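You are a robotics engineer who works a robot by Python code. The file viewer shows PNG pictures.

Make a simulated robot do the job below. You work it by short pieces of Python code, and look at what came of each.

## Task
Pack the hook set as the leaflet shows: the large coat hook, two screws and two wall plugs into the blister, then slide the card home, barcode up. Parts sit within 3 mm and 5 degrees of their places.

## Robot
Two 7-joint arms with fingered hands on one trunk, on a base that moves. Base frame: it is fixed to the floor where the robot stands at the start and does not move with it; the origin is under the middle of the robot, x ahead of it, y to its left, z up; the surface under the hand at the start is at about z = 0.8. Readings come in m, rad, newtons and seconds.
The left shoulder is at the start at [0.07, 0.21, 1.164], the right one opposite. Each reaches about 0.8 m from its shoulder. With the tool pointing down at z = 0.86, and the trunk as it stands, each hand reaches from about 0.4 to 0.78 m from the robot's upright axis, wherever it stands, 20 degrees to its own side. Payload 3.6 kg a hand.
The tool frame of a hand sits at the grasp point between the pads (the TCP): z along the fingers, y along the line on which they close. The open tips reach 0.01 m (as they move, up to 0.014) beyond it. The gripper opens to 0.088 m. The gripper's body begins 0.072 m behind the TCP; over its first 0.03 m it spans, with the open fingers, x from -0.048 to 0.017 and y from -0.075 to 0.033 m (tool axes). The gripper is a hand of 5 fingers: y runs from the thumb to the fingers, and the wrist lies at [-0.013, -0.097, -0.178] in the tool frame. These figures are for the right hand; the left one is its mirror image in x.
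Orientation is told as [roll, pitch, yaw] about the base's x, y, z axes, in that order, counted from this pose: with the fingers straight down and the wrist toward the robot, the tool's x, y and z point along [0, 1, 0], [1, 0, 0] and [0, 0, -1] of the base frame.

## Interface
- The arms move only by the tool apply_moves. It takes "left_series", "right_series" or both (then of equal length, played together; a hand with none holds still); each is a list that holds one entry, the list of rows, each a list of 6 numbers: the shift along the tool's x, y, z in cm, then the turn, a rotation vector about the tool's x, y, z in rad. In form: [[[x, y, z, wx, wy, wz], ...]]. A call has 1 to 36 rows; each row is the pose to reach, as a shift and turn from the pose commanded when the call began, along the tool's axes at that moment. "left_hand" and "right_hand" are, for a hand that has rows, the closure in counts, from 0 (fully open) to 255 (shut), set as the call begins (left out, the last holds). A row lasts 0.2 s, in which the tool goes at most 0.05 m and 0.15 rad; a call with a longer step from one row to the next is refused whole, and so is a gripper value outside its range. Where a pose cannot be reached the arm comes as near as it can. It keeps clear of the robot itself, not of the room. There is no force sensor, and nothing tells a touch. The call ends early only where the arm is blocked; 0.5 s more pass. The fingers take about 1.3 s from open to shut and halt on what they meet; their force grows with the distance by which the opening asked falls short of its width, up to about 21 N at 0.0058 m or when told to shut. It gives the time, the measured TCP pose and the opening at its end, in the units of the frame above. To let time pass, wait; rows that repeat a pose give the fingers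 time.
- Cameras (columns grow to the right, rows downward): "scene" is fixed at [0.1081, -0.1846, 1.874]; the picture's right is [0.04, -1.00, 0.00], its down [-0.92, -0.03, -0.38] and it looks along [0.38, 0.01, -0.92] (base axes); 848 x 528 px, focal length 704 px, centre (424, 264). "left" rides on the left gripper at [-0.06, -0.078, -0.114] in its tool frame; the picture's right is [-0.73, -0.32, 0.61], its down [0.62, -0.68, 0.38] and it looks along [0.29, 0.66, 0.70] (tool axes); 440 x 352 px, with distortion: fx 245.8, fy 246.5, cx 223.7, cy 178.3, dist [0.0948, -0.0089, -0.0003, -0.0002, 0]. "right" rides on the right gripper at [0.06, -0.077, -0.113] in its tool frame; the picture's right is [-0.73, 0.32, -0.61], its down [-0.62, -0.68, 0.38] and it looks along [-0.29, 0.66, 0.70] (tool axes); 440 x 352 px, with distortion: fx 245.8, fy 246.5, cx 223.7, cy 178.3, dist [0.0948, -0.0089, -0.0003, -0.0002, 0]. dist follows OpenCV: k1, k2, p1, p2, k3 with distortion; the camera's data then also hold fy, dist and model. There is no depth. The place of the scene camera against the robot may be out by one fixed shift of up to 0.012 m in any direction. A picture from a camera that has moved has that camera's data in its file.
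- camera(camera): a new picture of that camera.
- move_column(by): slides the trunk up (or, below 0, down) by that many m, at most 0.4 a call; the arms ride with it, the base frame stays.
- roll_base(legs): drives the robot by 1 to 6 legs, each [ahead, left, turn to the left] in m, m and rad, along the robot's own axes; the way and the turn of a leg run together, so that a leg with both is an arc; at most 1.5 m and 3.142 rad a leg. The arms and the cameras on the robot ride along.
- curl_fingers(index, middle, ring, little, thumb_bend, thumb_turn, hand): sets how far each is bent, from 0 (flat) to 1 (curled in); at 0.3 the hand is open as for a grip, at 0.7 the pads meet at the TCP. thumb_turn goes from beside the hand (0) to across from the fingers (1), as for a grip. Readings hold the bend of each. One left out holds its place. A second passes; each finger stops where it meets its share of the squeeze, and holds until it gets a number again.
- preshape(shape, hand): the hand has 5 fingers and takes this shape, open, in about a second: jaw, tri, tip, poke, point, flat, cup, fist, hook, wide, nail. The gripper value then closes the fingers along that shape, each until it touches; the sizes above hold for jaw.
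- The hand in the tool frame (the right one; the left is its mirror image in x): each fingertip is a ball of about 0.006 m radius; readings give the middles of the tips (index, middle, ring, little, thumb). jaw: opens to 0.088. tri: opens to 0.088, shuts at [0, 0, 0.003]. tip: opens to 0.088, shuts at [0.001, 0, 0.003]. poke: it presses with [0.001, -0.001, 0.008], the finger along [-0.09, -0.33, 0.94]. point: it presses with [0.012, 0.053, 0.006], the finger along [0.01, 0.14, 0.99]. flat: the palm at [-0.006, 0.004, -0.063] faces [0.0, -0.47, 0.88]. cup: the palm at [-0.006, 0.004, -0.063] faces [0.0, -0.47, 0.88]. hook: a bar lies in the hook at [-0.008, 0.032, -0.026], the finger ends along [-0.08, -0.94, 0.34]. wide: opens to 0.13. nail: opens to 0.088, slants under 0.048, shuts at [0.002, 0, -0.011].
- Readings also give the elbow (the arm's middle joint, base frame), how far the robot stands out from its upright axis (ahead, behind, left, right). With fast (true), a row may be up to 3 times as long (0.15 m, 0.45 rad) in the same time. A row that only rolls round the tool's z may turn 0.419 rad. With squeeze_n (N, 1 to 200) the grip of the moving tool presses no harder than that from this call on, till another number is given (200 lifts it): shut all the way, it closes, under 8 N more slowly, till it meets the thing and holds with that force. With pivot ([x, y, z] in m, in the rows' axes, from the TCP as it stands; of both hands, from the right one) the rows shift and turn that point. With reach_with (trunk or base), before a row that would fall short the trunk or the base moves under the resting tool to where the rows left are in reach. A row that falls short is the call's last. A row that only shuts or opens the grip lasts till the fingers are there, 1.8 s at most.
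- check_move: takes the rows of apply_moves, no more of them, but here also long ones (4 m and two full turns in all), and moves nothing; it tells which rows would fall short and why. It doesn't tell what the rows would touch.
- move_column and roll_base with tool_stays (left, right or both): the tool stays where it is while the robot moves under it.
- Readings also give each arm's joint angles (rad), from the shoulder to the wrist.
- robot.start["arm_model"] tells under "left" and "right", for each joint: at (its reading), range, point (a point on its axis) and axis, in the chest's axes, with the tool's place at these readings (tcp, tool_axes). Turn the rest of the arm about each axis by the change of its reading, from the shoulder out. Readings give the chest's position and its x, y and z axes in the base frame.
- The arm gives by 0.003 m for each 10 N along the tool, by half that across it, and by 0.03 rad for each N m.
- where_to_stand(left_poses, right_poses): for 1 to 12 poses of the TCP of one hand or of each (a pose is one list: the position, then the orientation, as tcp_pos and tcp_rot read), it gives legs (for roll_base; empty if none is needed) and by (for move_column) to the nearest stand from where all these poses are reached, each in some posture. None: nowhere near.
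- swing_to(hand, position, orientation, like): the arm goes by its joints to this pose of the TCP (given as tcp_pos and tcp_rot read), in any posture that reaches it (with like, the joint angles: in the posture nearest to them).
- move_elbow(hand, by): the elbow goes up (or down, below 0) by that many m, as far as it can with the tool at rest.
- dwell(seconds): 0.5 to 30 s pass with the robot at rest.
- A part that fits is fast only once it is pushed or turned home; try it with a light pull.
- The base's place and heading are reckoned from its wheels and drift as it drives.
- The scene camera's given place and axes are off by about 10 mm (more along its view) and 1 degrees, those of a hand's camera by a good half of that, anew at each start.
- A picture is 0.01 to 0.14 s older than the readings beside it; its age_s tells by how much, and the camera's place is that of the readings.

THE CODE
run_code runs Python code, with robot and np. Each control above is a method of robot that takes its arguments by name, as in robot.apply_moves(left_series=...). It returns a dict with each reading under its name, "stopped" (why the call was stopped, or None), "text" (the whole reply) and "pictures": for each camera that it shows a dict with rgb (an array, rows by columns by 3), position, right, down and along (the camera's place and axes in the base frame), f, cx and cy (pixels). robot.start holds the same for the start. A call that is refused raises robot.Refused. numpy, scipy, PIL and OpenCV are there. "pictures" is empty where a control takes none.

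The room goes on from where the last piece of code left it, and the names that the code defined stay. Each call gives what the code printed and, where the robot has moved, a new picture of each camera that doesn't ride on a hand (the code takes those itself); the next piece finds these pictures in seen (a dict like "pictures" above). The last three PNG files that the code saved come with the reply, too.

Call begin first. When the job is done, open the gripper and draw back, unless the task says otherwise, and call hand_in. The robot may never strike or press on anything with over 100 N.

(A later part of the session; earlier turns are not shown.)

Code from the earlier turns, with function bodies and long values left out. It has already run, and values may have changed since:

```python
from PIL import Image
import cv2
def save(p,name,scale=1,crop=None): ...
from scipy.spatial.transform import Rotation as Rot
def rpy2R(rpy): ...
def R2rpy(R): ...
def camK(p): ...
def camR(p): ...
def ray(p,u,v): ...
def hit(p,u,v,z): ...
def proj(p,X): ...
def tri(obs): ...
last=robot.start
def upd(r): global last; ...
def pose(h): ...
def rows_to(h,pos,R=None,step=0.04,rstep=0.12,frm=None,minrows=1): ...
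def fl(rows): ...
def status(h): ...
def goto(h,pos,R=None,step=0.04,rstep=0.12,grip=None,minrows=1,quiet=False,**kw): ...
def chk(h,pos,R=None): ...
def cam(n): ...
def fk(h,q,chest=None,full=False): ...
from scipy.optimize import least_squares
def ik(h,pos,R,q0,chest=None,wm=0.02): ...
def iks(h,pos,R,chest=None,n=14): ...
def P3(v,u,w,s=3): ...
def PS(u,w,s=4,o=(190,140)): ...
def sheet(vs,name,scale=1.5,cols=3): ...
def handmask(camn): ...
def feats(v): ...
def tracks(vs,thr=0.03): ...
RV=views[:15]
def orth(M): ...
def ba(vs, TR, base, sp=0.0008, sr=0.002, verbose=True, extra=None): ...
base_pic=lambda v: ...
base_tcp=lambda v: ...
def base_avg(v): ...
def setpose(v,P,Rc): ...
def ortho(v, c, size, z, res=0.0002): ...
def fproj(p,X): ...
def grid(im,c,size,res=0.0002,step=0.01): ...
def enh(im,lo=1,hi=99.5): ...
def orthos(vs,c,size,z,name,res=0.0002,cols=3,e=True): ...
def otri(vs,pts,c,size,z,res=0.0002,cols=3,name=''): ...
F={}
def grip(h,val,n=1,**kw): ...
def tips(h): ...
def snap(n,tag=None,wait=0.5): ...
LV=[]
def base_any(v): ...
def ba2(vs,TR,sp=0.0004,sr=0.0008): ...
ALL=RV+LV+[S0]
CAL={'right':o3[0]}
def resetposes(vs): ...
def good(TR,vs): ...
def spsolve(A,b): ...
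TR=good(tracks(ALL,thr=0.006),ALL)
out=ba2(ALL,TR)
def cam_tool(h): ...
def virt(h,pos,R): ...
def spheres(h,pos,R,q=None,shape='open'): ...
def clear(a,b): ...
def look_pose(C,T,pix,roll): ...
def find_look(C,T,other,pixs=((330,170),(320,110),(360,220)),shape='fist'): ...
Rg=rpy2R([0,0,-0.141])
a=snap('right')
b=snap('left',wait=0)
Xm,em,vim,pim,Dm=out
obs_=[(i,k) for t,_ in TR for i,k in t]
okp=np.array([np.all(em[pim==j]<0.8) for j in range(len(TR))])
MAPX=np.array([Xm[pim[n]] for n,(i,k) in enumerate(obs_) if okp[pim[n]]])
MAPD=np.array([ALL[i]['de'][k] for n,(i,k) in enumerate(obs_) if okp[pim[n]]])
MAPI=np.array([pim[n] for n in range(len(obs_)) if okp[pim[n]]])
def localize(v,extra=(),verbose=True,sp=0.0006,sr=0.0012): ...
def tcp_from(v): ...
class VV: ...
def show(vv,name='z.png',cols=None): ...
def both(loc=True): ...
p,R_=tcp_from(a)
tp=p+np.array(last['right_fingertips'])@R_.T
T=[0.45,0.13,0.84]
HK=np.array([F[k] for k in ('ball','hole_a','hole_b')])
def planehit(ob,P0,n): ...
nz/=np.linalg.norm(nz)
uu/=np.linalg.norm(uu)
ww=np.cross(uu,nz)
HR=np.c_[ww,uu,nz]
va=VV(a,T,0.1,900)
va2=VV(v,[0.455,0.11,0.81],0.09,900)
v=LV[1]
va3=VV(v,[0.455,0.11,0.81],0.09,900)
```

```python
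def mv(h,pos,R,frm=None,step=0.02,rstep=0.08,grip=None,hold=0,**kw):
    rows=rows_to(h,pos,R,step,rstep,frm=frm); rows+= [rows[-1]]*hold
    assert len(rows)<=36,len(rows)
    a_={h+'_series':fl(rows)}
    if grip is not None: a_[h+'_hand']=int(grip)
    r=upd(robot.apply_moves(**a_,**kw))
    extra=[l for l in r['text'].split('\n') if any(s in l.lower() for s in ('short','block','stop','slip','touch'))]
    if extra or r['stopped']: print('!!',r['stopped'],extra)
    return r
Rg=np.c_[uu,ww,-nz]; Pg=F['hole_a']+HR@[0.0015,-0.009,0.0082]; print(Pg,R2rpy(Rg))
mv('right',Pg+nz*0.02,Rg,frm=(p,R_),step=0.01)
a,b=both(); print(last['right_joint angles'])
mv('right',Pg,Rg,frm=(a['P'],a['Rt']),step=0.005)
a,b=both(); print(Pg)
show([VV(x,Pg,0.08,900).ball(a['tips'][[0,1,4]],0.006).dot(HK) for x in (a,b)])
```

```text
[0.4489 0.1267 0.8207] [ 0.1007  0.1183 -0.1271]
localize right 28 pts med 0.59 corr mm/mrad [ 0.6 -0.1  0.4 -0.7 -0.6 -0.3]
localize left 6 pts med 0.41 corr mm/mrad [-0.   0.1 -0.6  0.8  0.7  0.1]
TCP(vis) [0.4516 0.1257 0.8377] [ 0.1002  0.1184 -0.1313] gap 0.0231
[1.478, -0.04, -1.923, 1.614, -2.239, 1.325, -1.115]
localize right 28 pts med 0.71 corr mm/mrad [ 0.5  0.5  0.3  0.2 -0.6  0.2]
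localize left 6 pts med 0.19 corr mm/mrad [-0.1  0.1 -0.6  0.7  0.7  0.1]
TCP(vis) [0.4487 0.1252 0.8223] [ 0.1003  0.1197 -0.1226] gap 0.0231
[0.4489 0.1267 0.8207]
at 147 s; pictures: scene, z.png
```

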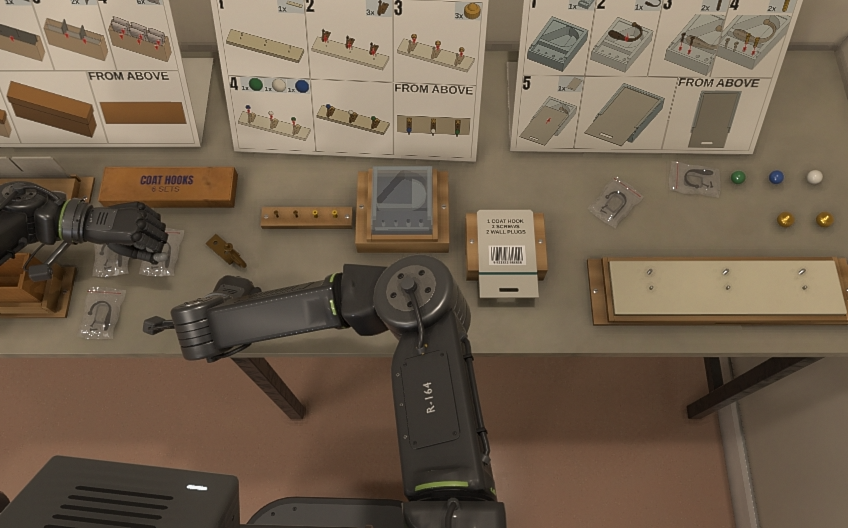

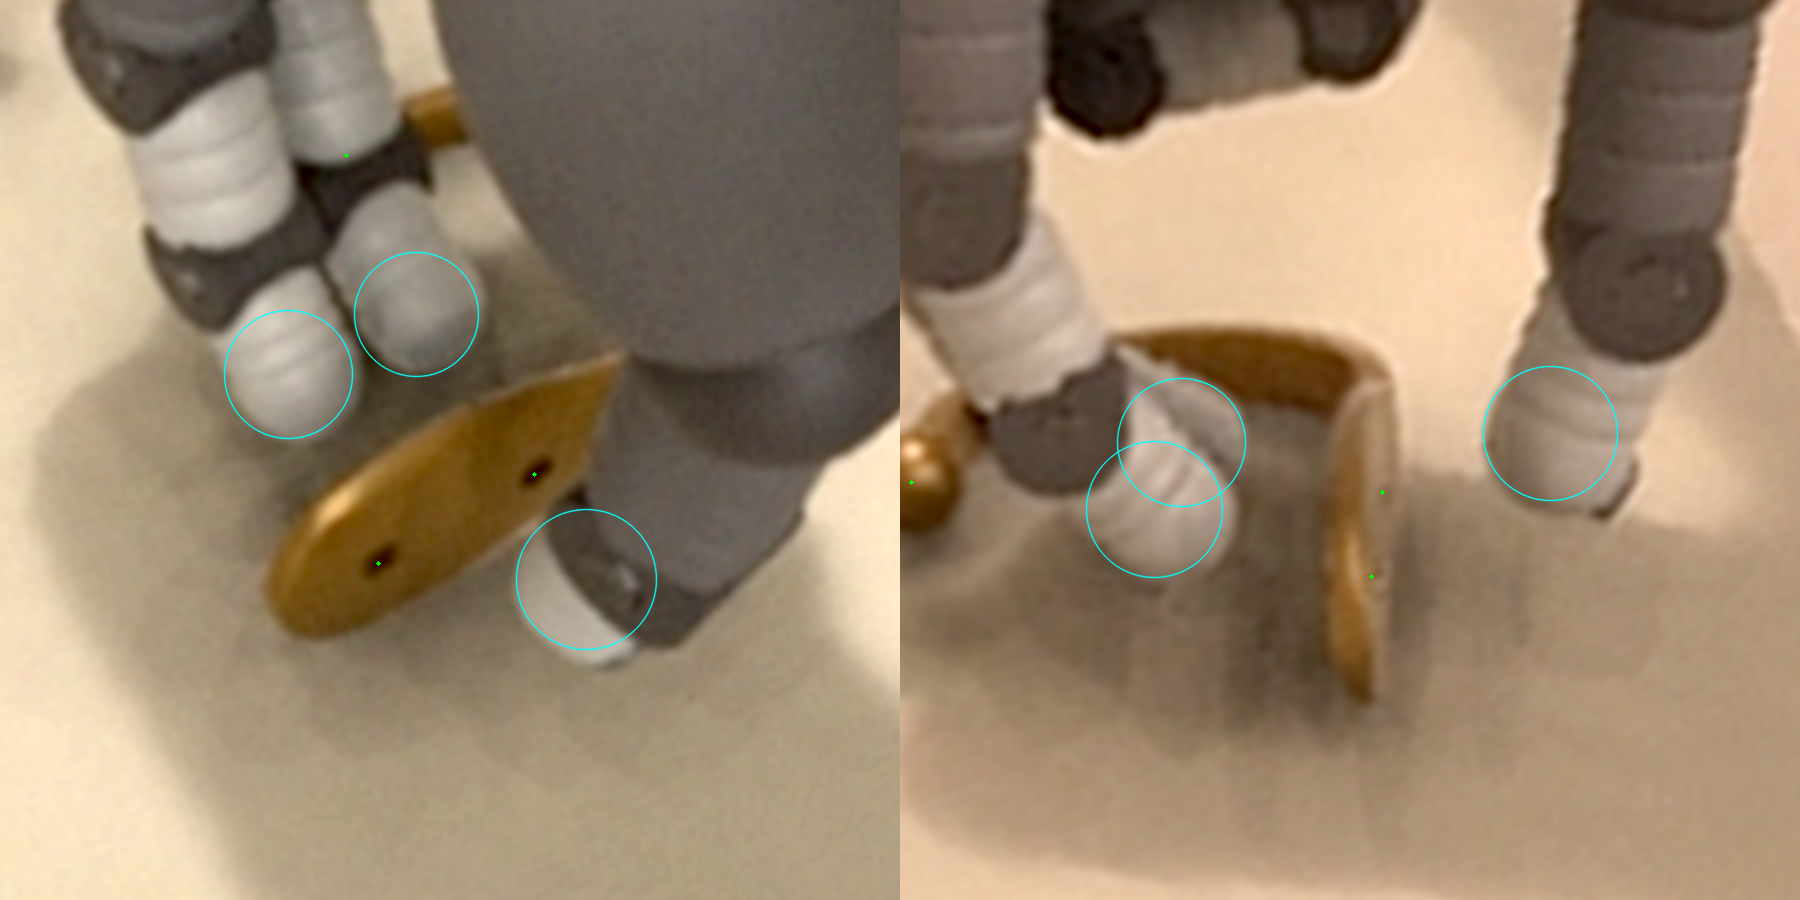

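```python
mv('right',Pg+[-0.0003,0,0],Rg,frm=(a['P'],a['Rt']),step=0.005)
a,b=both(); print(Pg)
grip('right',222); tips('right')
a,b=both()
show([VV(x,Pg,0.08,900).ball(a['tips'][[0,1,4]],0.006).dot(HK) for x in (a,b)])
```

```text
localize right 28 pts med 0.67 corr mm/mrad [ 0.5 -0.3  0.  -0.6 -0.   0. ]
localize left 5 pts med 0.39 corr mm/mrad [-0.   0.2 -0.7  0.8  0.8  0.3]
TCP(vis) [0.4485 0.1271 0.8196] [ 0.0988  0.1194 -0.1232] gap 0.0231
[0.4489 0.1267 0.8207]
right tri gap 0.0092 bend [0.65, 0.65, 0.95, 0.96, 0.67, 1.0] 
    [[7.2, 10.7, 3.8], [-7.1, 10.8, 3.2], [-20.8, -6.3, -46.9], [-30.1, -7.1, -52.4], [0.1, -11.7, 2.8]]
localize right 27 pts med 0.84 corr mm/mrad [ 0.2 -0.2  0.1 -0.5 -0.1  0.1]
localize left 8 pts med 0.44 corr mm/mrad [-0.1  0.1 -0.7  0.9  0.8  0.1]
TCP(vis) [0.4483 0.1271 0.8197] [ 0.099   0.1193 -0.1232] gap 0.0101
at 150 s; pictures: scene, z.png
```

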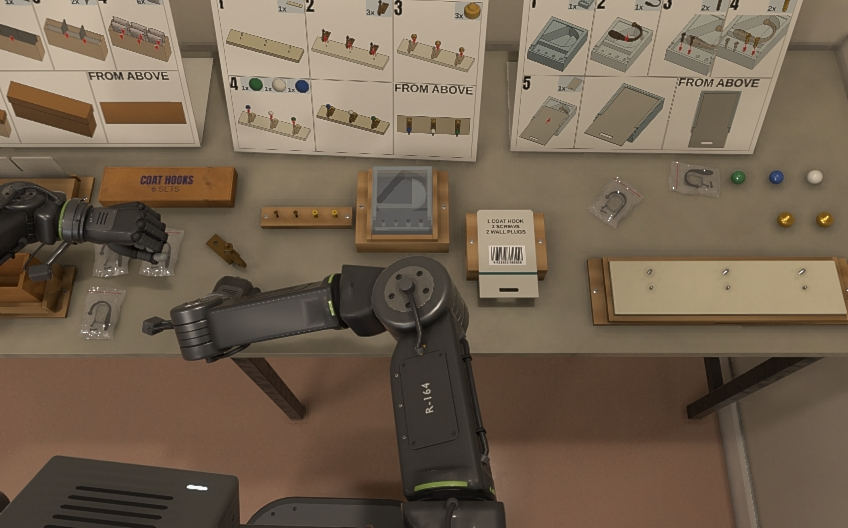

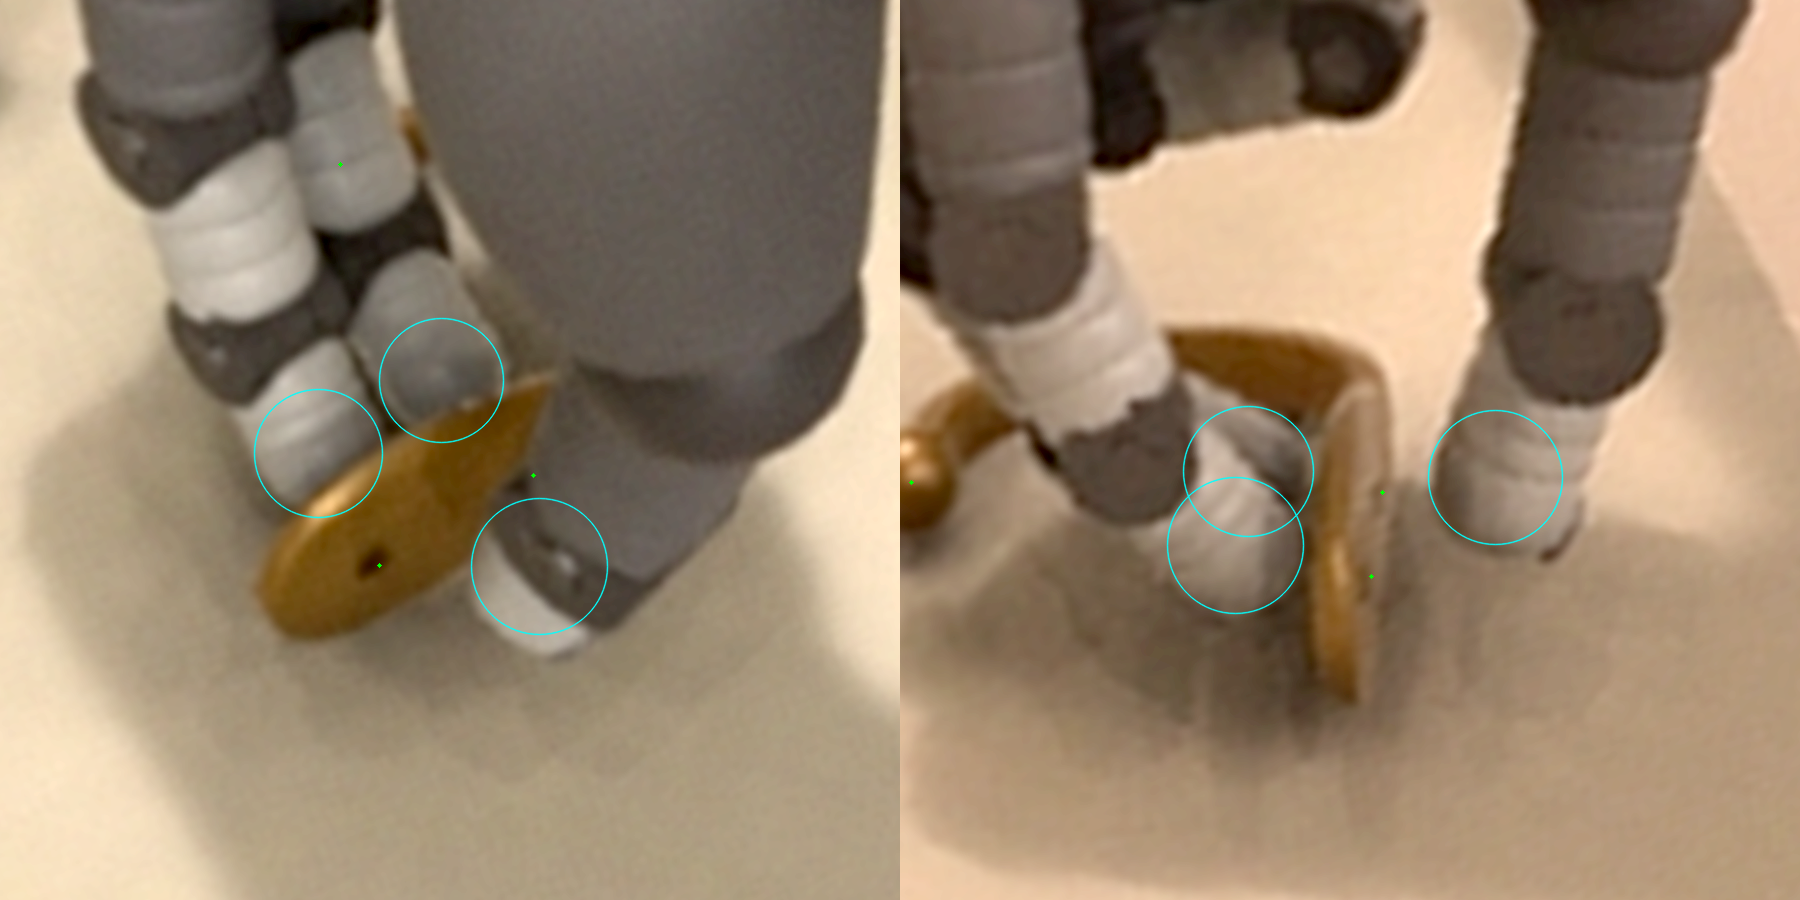

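```python
r=grip('right',255,squeeze_n=6); tips('right')
a,b=both(); tips('right')
show([VV(x,Pg,0.11,900).ball(a['tips'][[0,1,4]],0.006).dot(HK) for x in (a,b)])
```

```text
right tri gap 0.0 bend [0.7, 0.7, 0.97, 0.98, 0.7, 1.0] 
    [[7.3, 5.2, 3.8], [-6.8, 7.1, 3.1], [-21.5, -6.3, -48.8], [-29.3, -6.9, -54.4], [-0.2, -5.1, 2.8]]
localize right 28 pts med 0.66 corr mm/mrad [ 0.3 -0.  -0.  -0.3 -0.1  0.4]
localize left 4 pts med 0.27 corr mm/mrad [ 0.   0.1 -0.5  0.6  0.6  0.2]
TCP(vis) [0.4484 0.1273 0.8195] [ 0.0986  0.1188 -0.1238] gap 0.0
right tri gap 0.0 bend [0.7, 0.7, 0.99, 1.0, 0.7, 1.0] 
    [[6.6, 4.8, 3.6], [-6.8, 5.4, 3.1], [-20.4, -5.5, -51.5], [-29.7, -7.4, -55.7], [-0.2, -5.1, 2.8]]
at 152 s; pictures: scene, z.png
```

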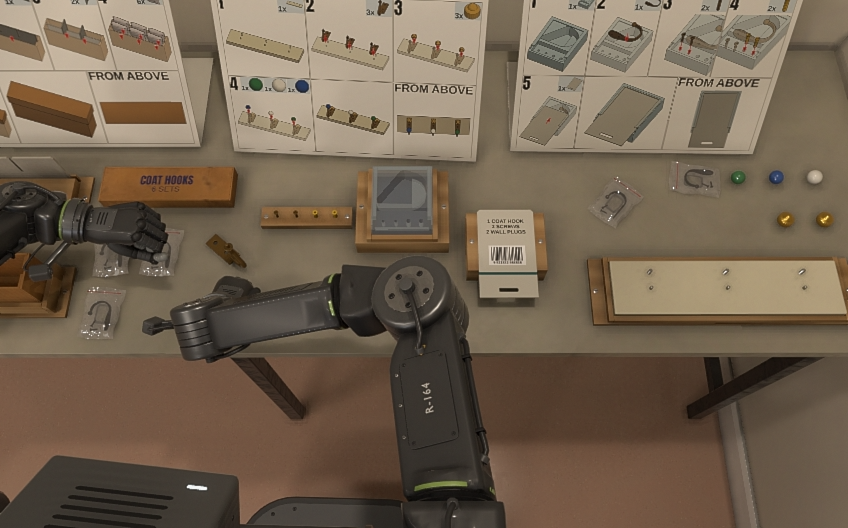

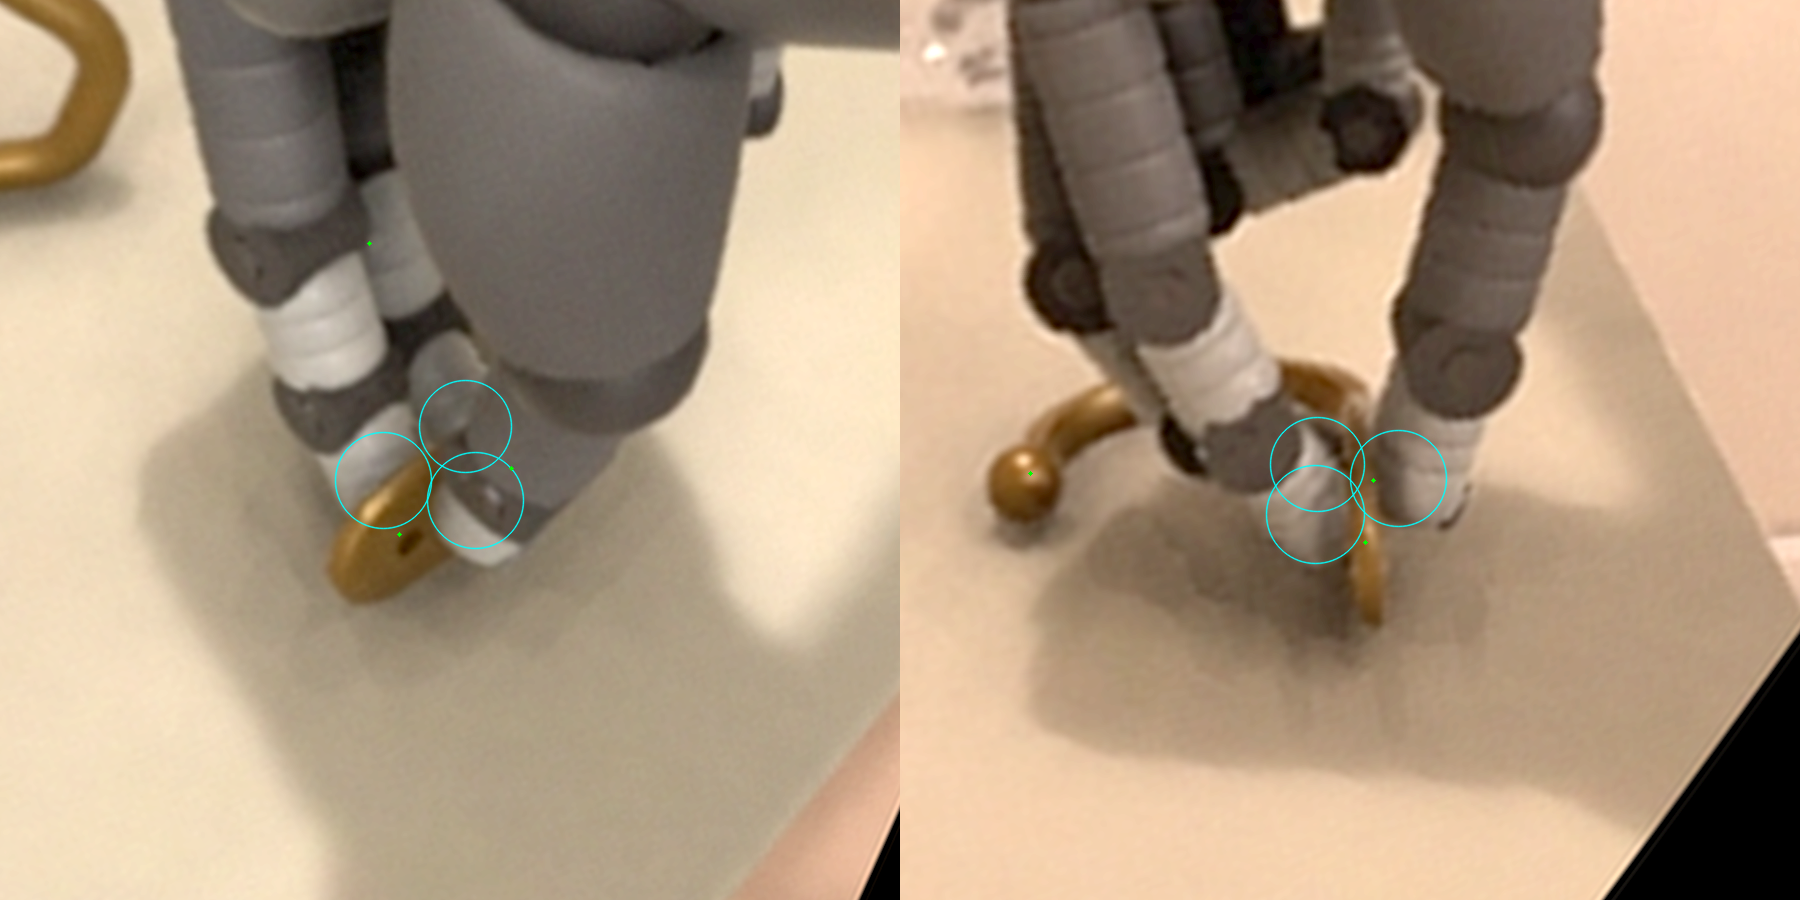

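```python
mv('right',a['P']+[0,0,0.02],a['Rt'],frm=(a['P'],a['Rt']),step=0.004)
a,b=both(); tips('right')
va,vb=[VV(x,a['P'],0.11,900) for x in (a,b)]; show([va,vb])
```

```text
localize right 35 pts med 0.68 corr mm/mrad [-0.1 -0.2 -0.3 -0.9  0.6  0.1]
localize left 6 pts med 0.31 corr mm/mrad [-0.2  0.2 -0.7  0.9  0.9 -0.1]
TCP(vis) [0.4497 0.127  0.8408] [ 0.0985  0.121  -0.1327] gap 0.0
right tri gap 0.0 bend [0.7, 0.7, 1.0, 1.0, 0.7, 1.0] 
    [[6.6, 4.8, 3.6], [-6.8, 5.4, 3.1], [-21.5, -4.7, -54.6], [-31.2, -5.2, -58.6], [-0.2, -7.2, 2.8]]
at 154 s; pictures: scene, z.png
```

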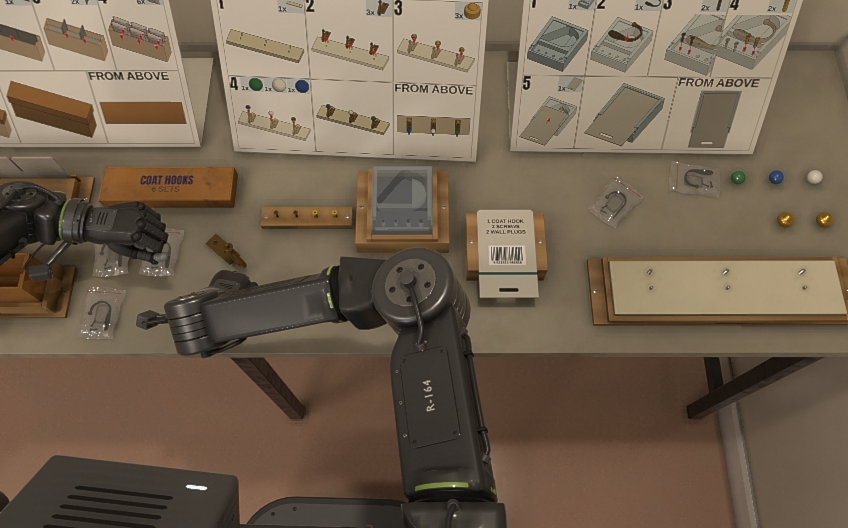

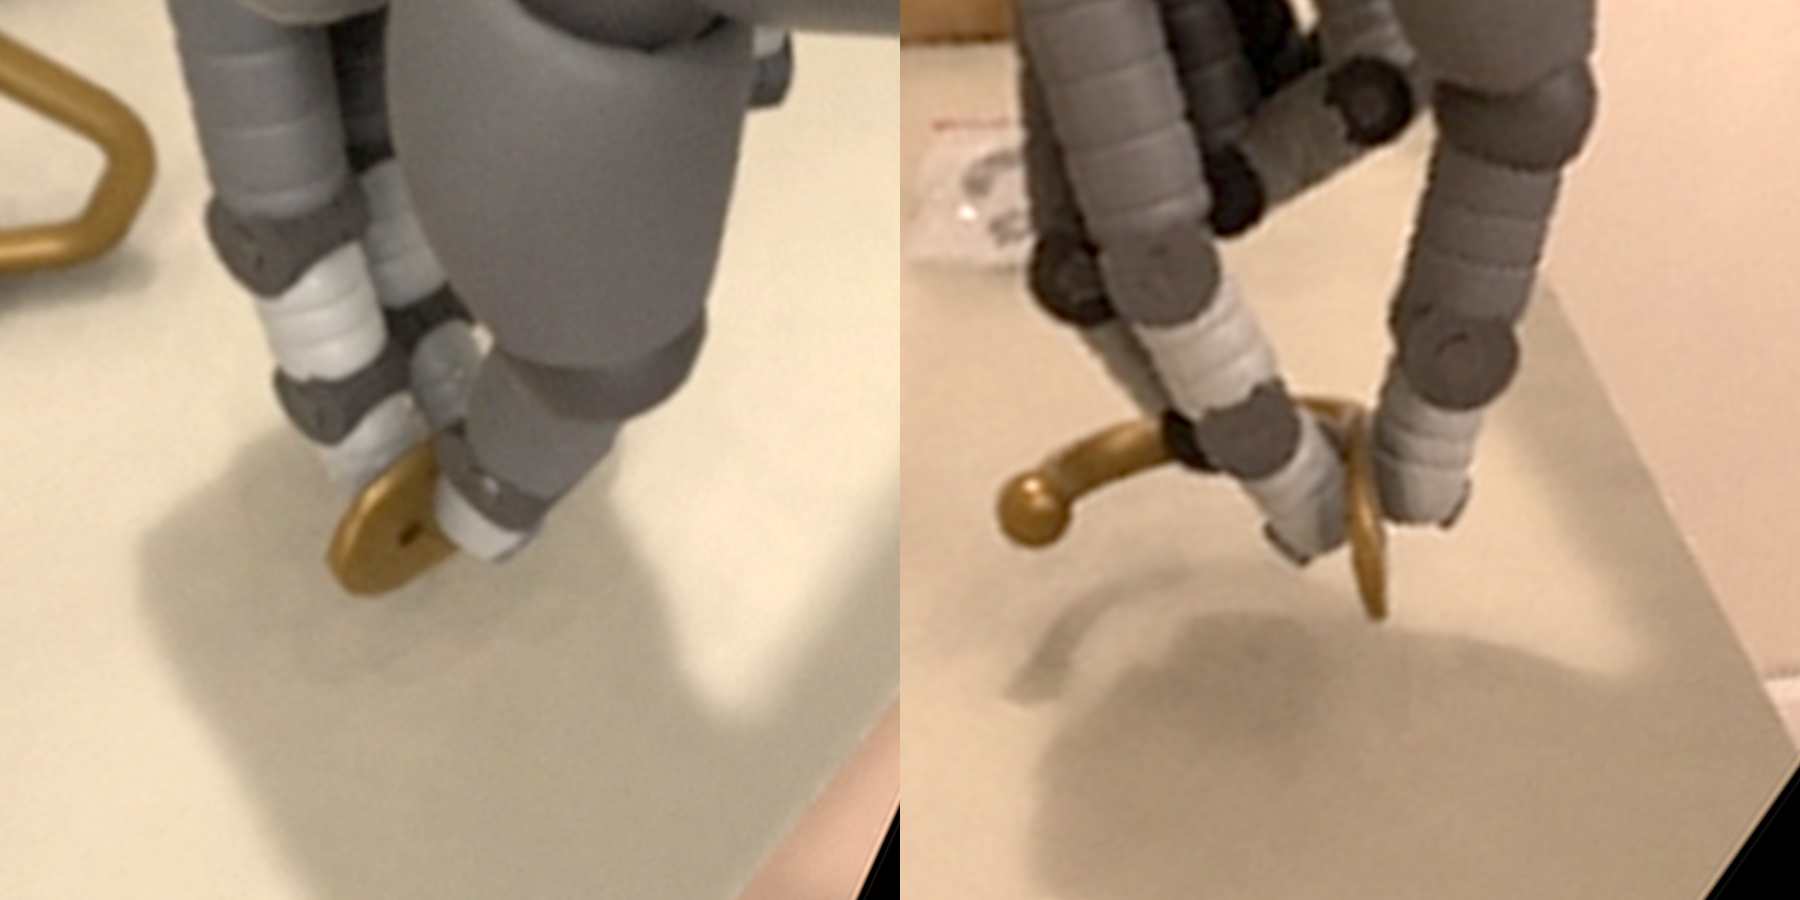

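```python
HB=HR.T@(F['ball']-F['hole_a']); print(HB,HR.T@(F['arcR']-F['hole_a']))
pl=[(0.0108,0),(0.0095,0.004),(0.005,0.008),(-0.002,0.010),(-0.008,0.0105),(-0.015,0.010),(-0.022,0.009),(-0.033,0.007)]
PLATE=np.array([(0.0013,u,-h) for u,h in pl[::-1]]+[(0.0013,u,h) for u,h in pl[1:]])
th=np.linspace(0,np.pi,13)
ARC=np.array([(0.0013,-0.033,0)]+[(0.0236-0.0223*np.cos(t),-0.0360-0.0220*np.sin(t),0) for t in th]+[tuple(HB)])
def drawhook(vv,P,R_):
    vv.line(P+PLATE@R_.T); vv.line(P+ARC@R_.T); vv.ball(P+R_@HB,0.0047,(0,255,0)); vv.dot([P,P+R_@[0,-0.0178,0]]); return vv
def fithook(cons,P0,Rh0):
    # cons: list of (obs, model point) or (obs, polyline)
    def f(x):
        R_=Rot.from_rotvec(x[3:]).as_matrix()@Rh0; P=P0+x[:3]; e=[]
        for (v,u,w),M in cons:
            M=np.atleast_2d(M); uv=fproj(v,P+M@R_.T)
            if len(M)==1: e+=list(uv[0]-[u,w])
            else:
                A_=uv[:-1];B_=uv[1:];t=np.clip((([u,w]-A_)*(B_-A_)).sum(1)/((B_-A_)**2).sum(1),0,1); e.append(np.linalg.norm(A_+(B_-A_)*t[:,None]-[u,w],axis=1).min())
        return np.r_[e,x[:3]/0.02,x[3:]/0.5]
    s=least_squares(f,np.zeros(6),x_scale=1e-3); print('res',s.fun[:-6].round(1))
    return P0+s.x[:3],Rot.from_rotvec(s.x[3:]).as_matrix()@Rh0
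Ph,Rh=fithook([(va.obs(410,533),[0,0,0]),(vb.obs(1034,511),HB),(va.obs(331,570),PLATE),(vb.obs(1378,615),PLATE),(vb.obs(1320,407),ARC),(vb.obs(1110,452),ARC),(vb.obs(1366,520),PLATE)],F['hole_a']+[0,0,0.02],HR)
print(Ph,Rot.from_matrix(Rh).as_euler('xyz'),Rot.from_matrix(HR).as_euler('xyz'))
Pht=a['Rt'].T@(Ph-a['P']); Rht=a['Rt'].T@Rh; print(Pht,Rht)
show([drawhook(VV(a,a['P'],0.11,600),Ph,Rh),drawhook(VV(b,a['P'],0.11,600),Ph,Rh),drawhook(VV(LV[1],[0.455,0.11,0.81],0.09,600),F['hole_a'],HR)])
```

```text
[ 0.047  -0.0284 -0.    ] [ 0.029  -0.0574  0.0007]
res [-58.2  27.3   7.2  -7.8  30.3  61.6   2.7   7.1  45.2]
[0.4116 0.1689 0.8765] [ 0.2187  0.698  -1.8246] [ 0.1007  0.1183 -0.1271]
[ 0.0392 -0.0473 -0.0265] [[-0.8207 -0.2275 -0.5242]
 [-0.0143  0.9252 -0.3792]
 [ 0.5712 -0.3037 -0.7625]]
at 154 s; pictures: z.png
```

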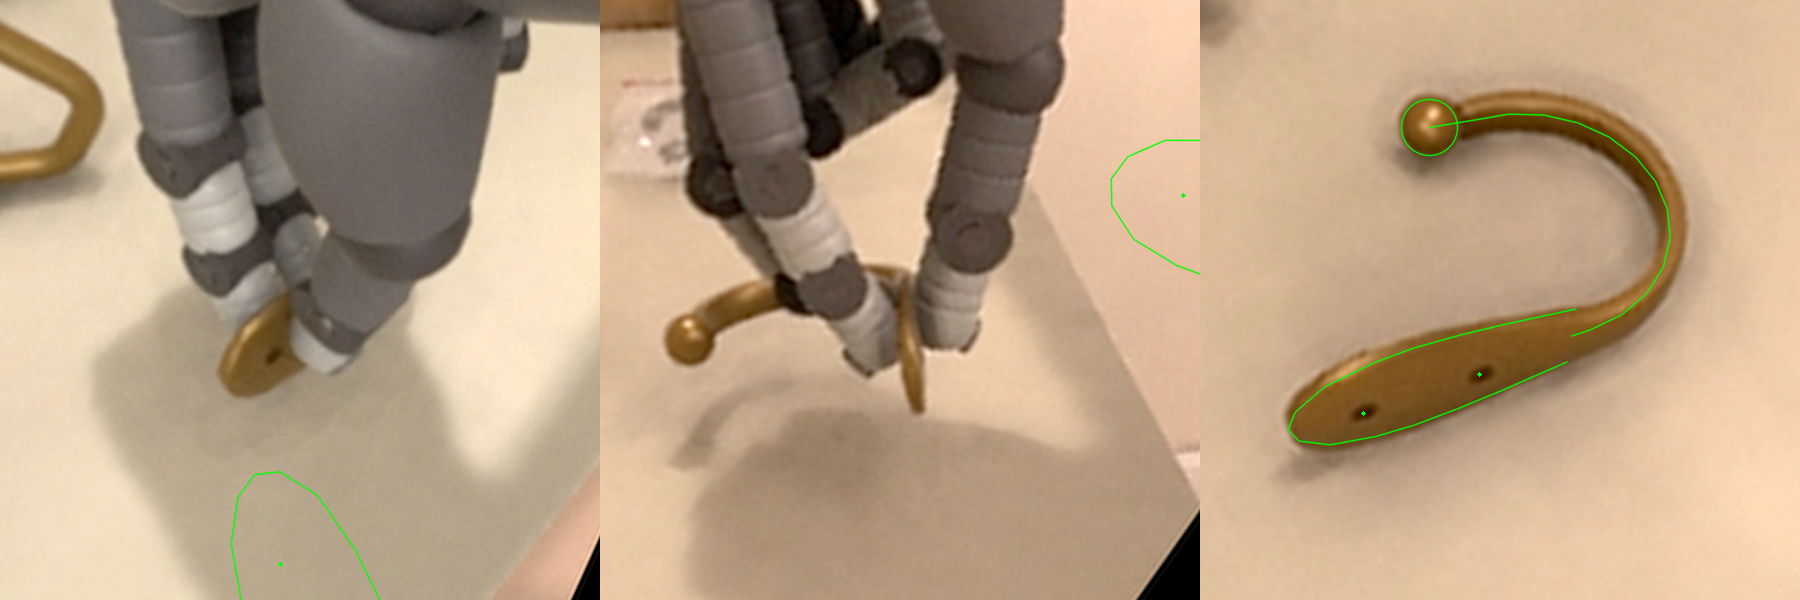

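```python
_show=show
def show(vv,name='z.png',cols=None):
    global SH; SH=(list(vv),cols or len(vv)); _show(vv,name,cols)
def ck(u,w,sh=None):
    vv,cols=sh or SH; px=vv[0].px; return vv[int(w//px)*cols+int(u//px)].obs(u%px,w%px)
SH=([va,vb],2)
Ph,Rh=fithook([(ck(410,533),[0,0,0]),(ck(1034,511),HB),(ck(331,570),PLATE),(ck(1378,615),PLATE),(ck(1320,407),ARC),(ck(1110,452),ARC),(ck(1366,520),PLATE)],F['hole_a']+[0,0,0.02],HR)
print(Ph,Rot.from_matrix(Rh).as_euler('xyz'),Rot.from_matrix(HR).as_euler('xyz'))
Pht=a['Rt'].T@(Ph-a['P']); Rht=a['Rt'].T@Rh; print(Pht,Rht)
show([drawhook(VV(a,a['P'],0.11,800),Ph,Rh),drawhook(VV(b,a['P'],0.11,800),Ph,Rh)])
# observer for the blister
Rb=rpy2R([0,0,0.023]); 
qb,e,m=ik('right',np.array([0.62,-0.12,0.88]),Rb,np.array(last['right_joint angles']))
oth=[spheres('right',np.array([x,y,0.875+dz]),Rb,qb,'pinch') for x,y in ((0.63,-0.115),(0.598,-0.103)) for dz in (0,0.05)]
res=find_look([0.59,0.08,0.93],[0.61,-0.12,0.865],oth)
res=find_look([0.54,0.06,0.91],[0.61,-0.12,0.865],oth)
```

```text
res [-0.8  0.1  0.2  0.   0.5  0.8  0.4  0.5  1. ]
[0.4471 0.1369 0.8349] [ 0.1228  0.1852 -0.0682] [ 0.1007  0.1183 -0.1271]
[ 0.0088 -0.0032  0.0073] [[ 0.0567  0.9983 -0.0124]
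 [ 0.9959 -0.0557  0.0712]
 [ 0.0704 -0.0164 -0.9974]]
(320, 110) roll 0.9 [ 0.6789 -0.0396  0.8953] [ 0.32 -0.55 -1.57] [ 1.22  0.09 -1.34  0.47 -0.59  0.89  1.26] m 0.44 zmin 0.892 xmax 0.709 clear 0.017
(320, 110) roll 1.2 [ 0.6743 -0.047   0.9165] [ 0.64 -0.49 -1.83] [ 1.19  0.2  -1.31  0.74 -0.64  0.78  1.06] m 0.61 zmin 0.904 xmax 0.696 clear -0.001
(330, 170) roll 1.2 [ 0.6495 -0.061   0.9292] [ 0.64 -0.61 -2.01] [ 1.24  0.12 -1.41  0.55 -0.36  1.05  0.9 ] m 0.36 zmin 0.905 xmax 0.683 clear -0.007
(360, 220) roll 1.2 [ 0.6324 -0.0657  0.9496] [ 0.71 -0.76 -2.17] [ 1.25  0.01 -1.41  0.28 -0.21  1.34  0.81] m 0.07 zmin 0.906 xmax 0.691 clear -0.009
(360, 220) roll 0.6 [ 0.6464 -0.0499  0.9159] [-0.15 -1.01 -1.05] [ 0.98  0.27 -1.19  0.86 -0.14  0.69  1.18] m 0.67 zmin 0.876 xmax 0.687 clear 0.025
(330, 170) roll 0.6 [ 0.6481 -0.0463  0.8891] [-0.09 -0.82 -1.08] [ 1.02  0.29 -1.25  0.91 -0.37  0.57  1.4 ] m 0.69 zmin 0.874 xmax 0.691 clear 0.024
(320, 110) roll 0.9 [ 0.6586 -0.0337  0.8861] [ 0.33 -0.63 -1.31] [ 1.08  0.37 -1.35  1.1  -0.71  0.32  1.51] m 0.77 zmin 0.879 xmax 0.689 clear 0.020
(320, 110) roll 0.6 [ 0.6553 -0.0294  0.8638] [-0.03 -0.62 -1.03] [ 1.11  0.34 -1.43  1.   -0.54  0.37  1.67] m 0.74 zmin 0.859 xmax 0.701 clear 0.030
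at 154 s; pictures: z.png
```

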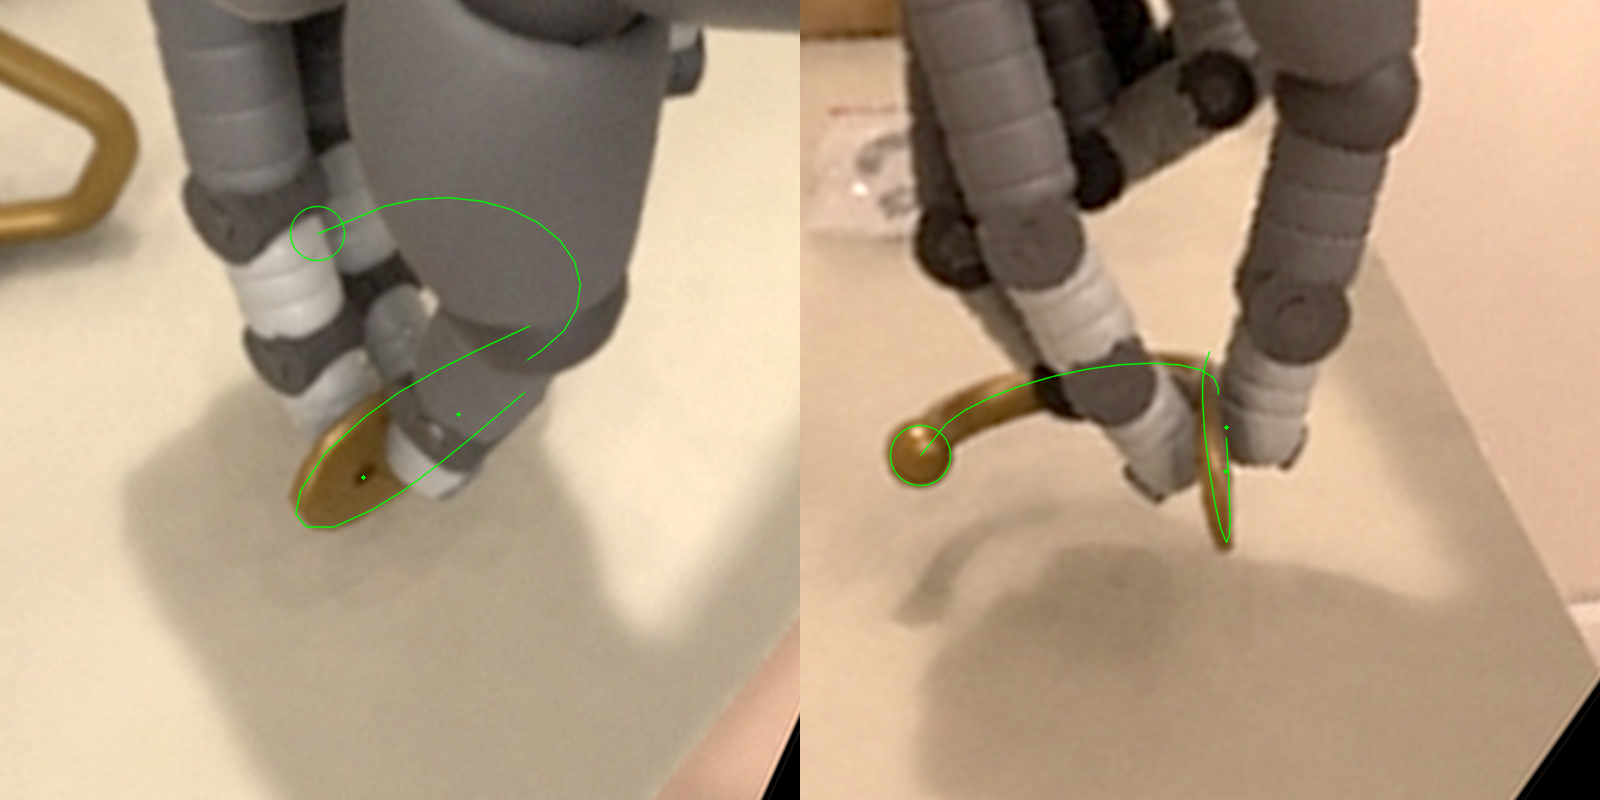

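```python
def tool_for(Pw,Rw):
    Rt=Rw@Rht.T; return Pw-Rt@Pht,Rt
Rw=Rot.from_euler('xyz',[0.12,0.10,0.023]).as_matrix()
Pt,Rt=tool_for(np.array([0.6275,-0.1085,0.91]),Rw); print(Pt,R2rpy(Rt))
mv('right',[0.452,0.11,0.92],a['Rt'],step=0.012)
mv('right',[0.55,-0.07,0.925],Rt,step=0.02)
mv('right',Pt,Rt,step=0.015); status('right')
LOB=(np.array([0.645,-0.035,0.92]),rpy2R([-0.15,-0.98,-1.05]))
goto('left',[0.56,0.13,0.97],rpy2R([-0.1,-0.8,-1.3]))
goto('left',LOB[0]+[0,0,0.02],LOB[1],step=0.03); print(last['left_joint angles'])
a,b=both()
sheet([a,b],'sheet.png',2,2)
```

```text
[ 0.6305 -0.1181  0.9163] [ 0.1012  0.0358 -0.0409]
right pos [ 0.6312 -0.1164  0.9142] rpy [ 0.099  0.035 -0.038] gap 0.0 t 160.4 stopped None
left pos [0.5623 0.1303 0.9681] rpy [-0.097 -0.799 -1.304] gap 0.0 t 161.5 stopped None
left pos [ 0.6458 -0.0358  0.9385] rpy [-0.15  -0.981 -1.05 ] gap 0.0 t 163.5 stopped None
[1.241, 0.391, -1.695, 1.016, 0.525, 0.654, 0.906]
localize right 137 pts med 0.19 corr mm/mrad [-0.2 -0.4 -0.4  0.4  0.4 -0.4]
localize left 61 pts med 0.25 corr mm/mrad [-0.3 -0.1 -0.7  1.4  0.9 -0.4]
TCP(vis) [ 0.6307 -0.1173  0.9141] [ 0.0996  0.0328 -0.0394] gap 0.0
at 164 s; pictures: scene, sheet.png
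```

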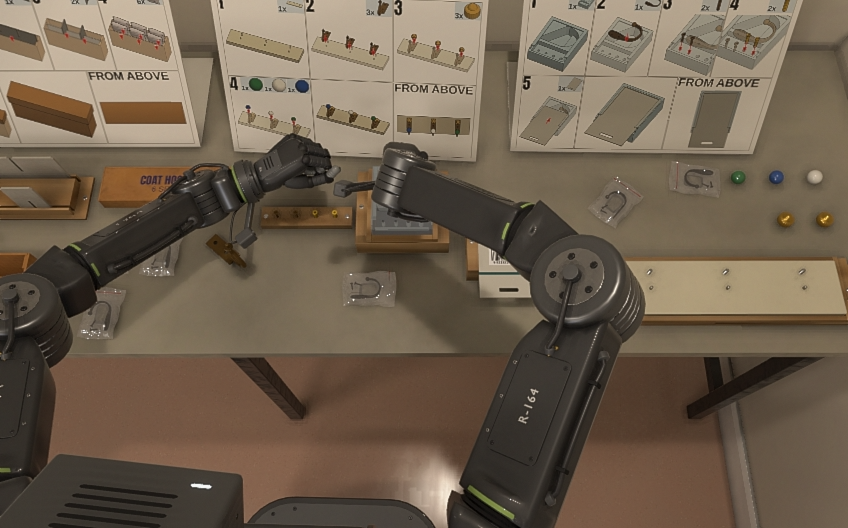

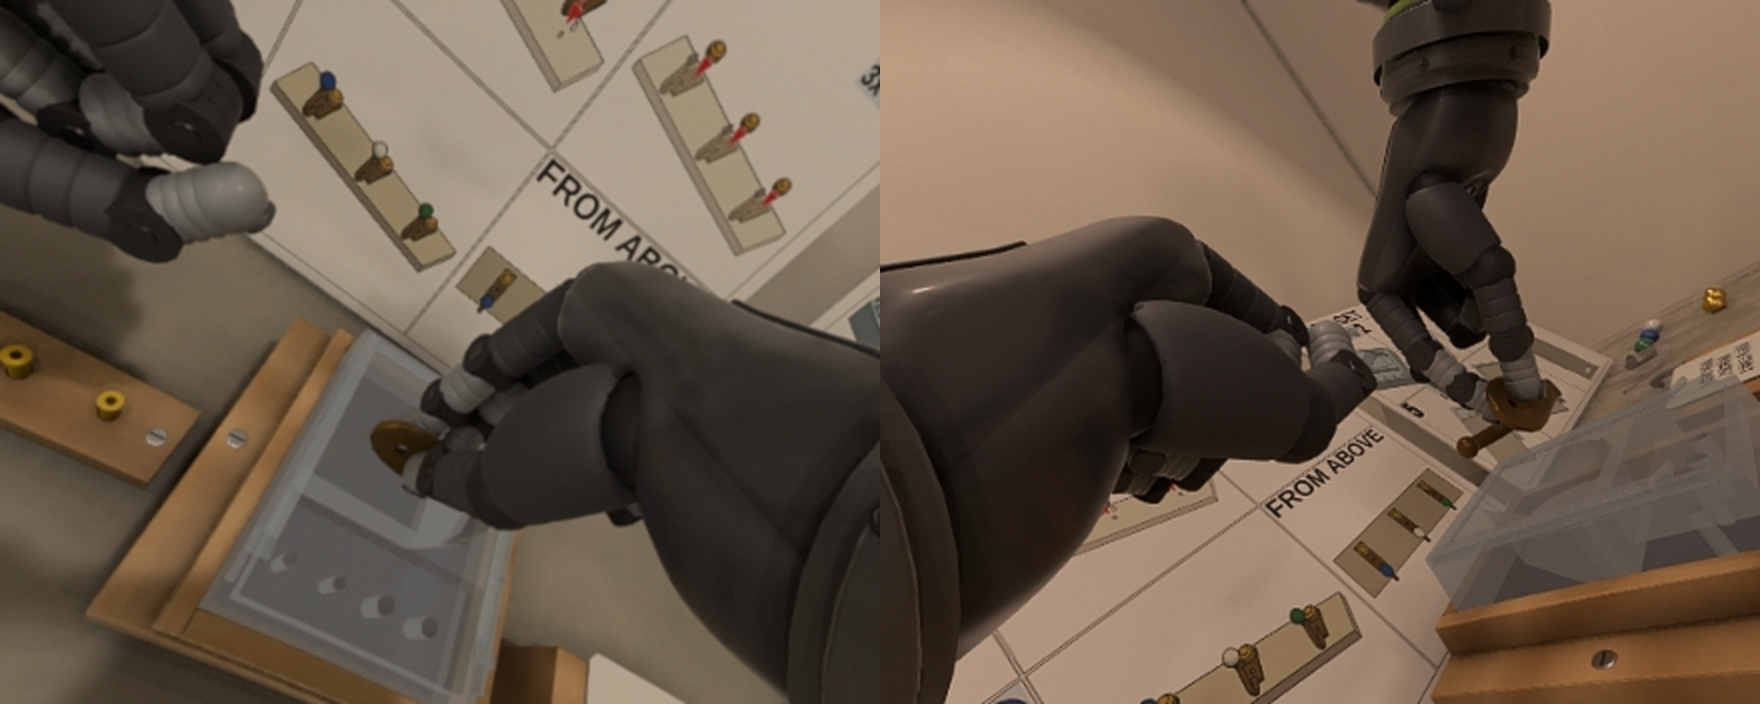

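```python
tips('right')
Ph=a['P']+a['Rt']@Pht; Rh=a['Rt']@Rht
show([drawhook(VV(a,a['P'],0.09,900),Ph,Rh),drawhook(VV(b,a['P'],0.09,900),Ph,Rh)])
```

```text
right tri gap 0.0 bend [0.69, 0.69, 1.0, 1.0, 0.7, 1.0] 
    [[7.0, 6.5, 3.8], [-7.5, 6.0, 4.5], [-22.3, -2.9, -55.4], [-31.2, -5.2, -58.6], [-0.4, -6.6, 3.3]]
at 164 s; pictures: z.png
```

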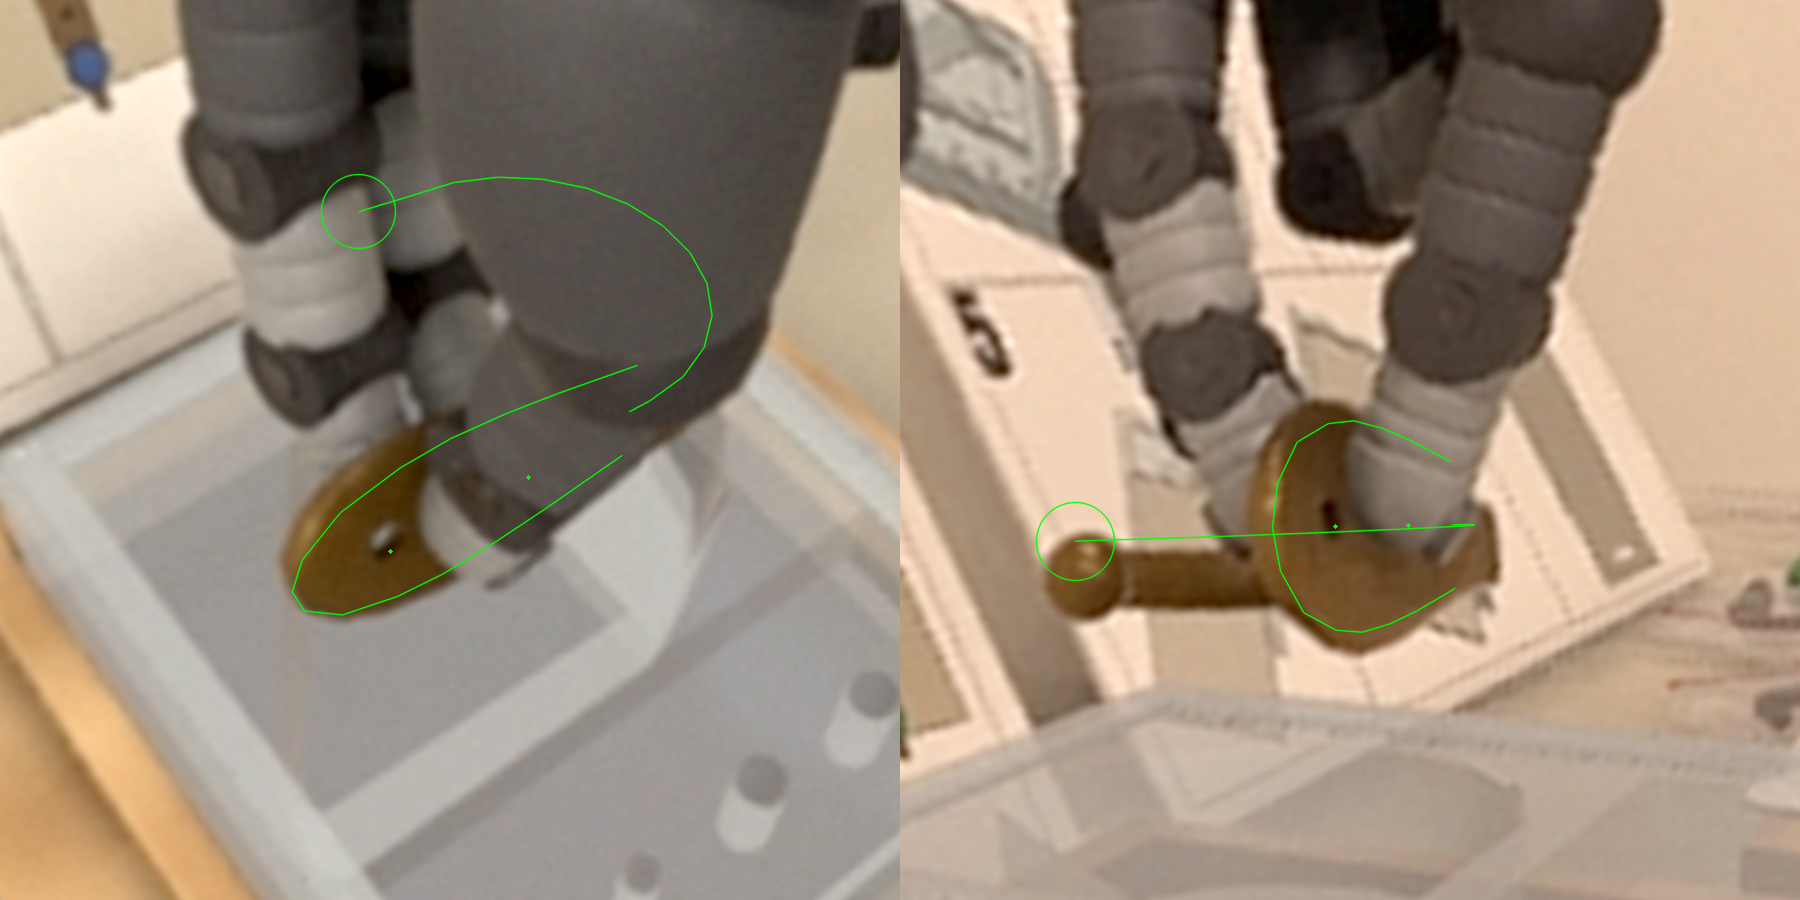

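```python
PLATE[:,2]*=1.13
Ph,Rh=fithook([(ck(385,540),[0,0,0]),(ck(1330,515),[0,0,0]),(ck(1087,578),HB),(ck(286,560),PLATE),(ck(1258,520),PLATE),(ck(1200,578),ARC),(ck(1488,545),ARC),(ck(1355,648),PLATE),(ck(1325,405),PLATE)],Ph,Rh)
print(Ph,Rot.from_matrix(Rh).as_euler('xyz'))
Pht=a['Rt'].T@(Ph-a['P']); Rht=a['Rt'].T@Rh; print(Pht,Rht)
CAVT=np.array([(0.6245,-0.093),(0.632,-0.0905),(0.682,-0.127),(0.686,-0.134),(0.683,-0.149),(0.676,-0.162),(0.665,-0.170),(0.653,-0.173),(0.640,-0.169),(0.630,-0.160),(0.6252,-0.148)]); CAVT=np.c_[CAVT,np.full(len(CAVT),0.866)]
print('ball',Ph+Rh@HB,'arc',(Ph+ARC@Rh.T)[[1,4,7,10]],'tip',Ph+Rh@[0.0013,0.0108,0])
show([drawhook(VV(x,a['P']-[0,0,0.02],0.12,900),Ph,Rh).line(CAVT,(255,0,0),True) for x in (a,b)])
```

```text
res [-0.2 -0.  -0.2  0.6  0.2 -0.4  0.2  0.2  0.2  0.4  0.7  0.1]
[ 0.6286 -0.1077  0.9086] [ 0.1886  0.164  -0.0153]
[ 0.0089 -0.0023  0.0066] [[ 0.0107  0.9963 -0.0858]
 [ 0.9911  0.0008  0.133 ]
 [ 0.1325 -0.0864 -0.9874]]
ball [ 0.6737 -0.1363  0.8956] arc [[ 0.6283 -0.1431  0.9017]
 [ 0.634  -0.1584  0.8977]
 [ 0.6493 -0.165   0.894 ]
 [ 0.6651 -0.1589  0.8926]] tip [ 0.6304 -0.0971  0.9103]
at 164 s; pictures: z.png
```

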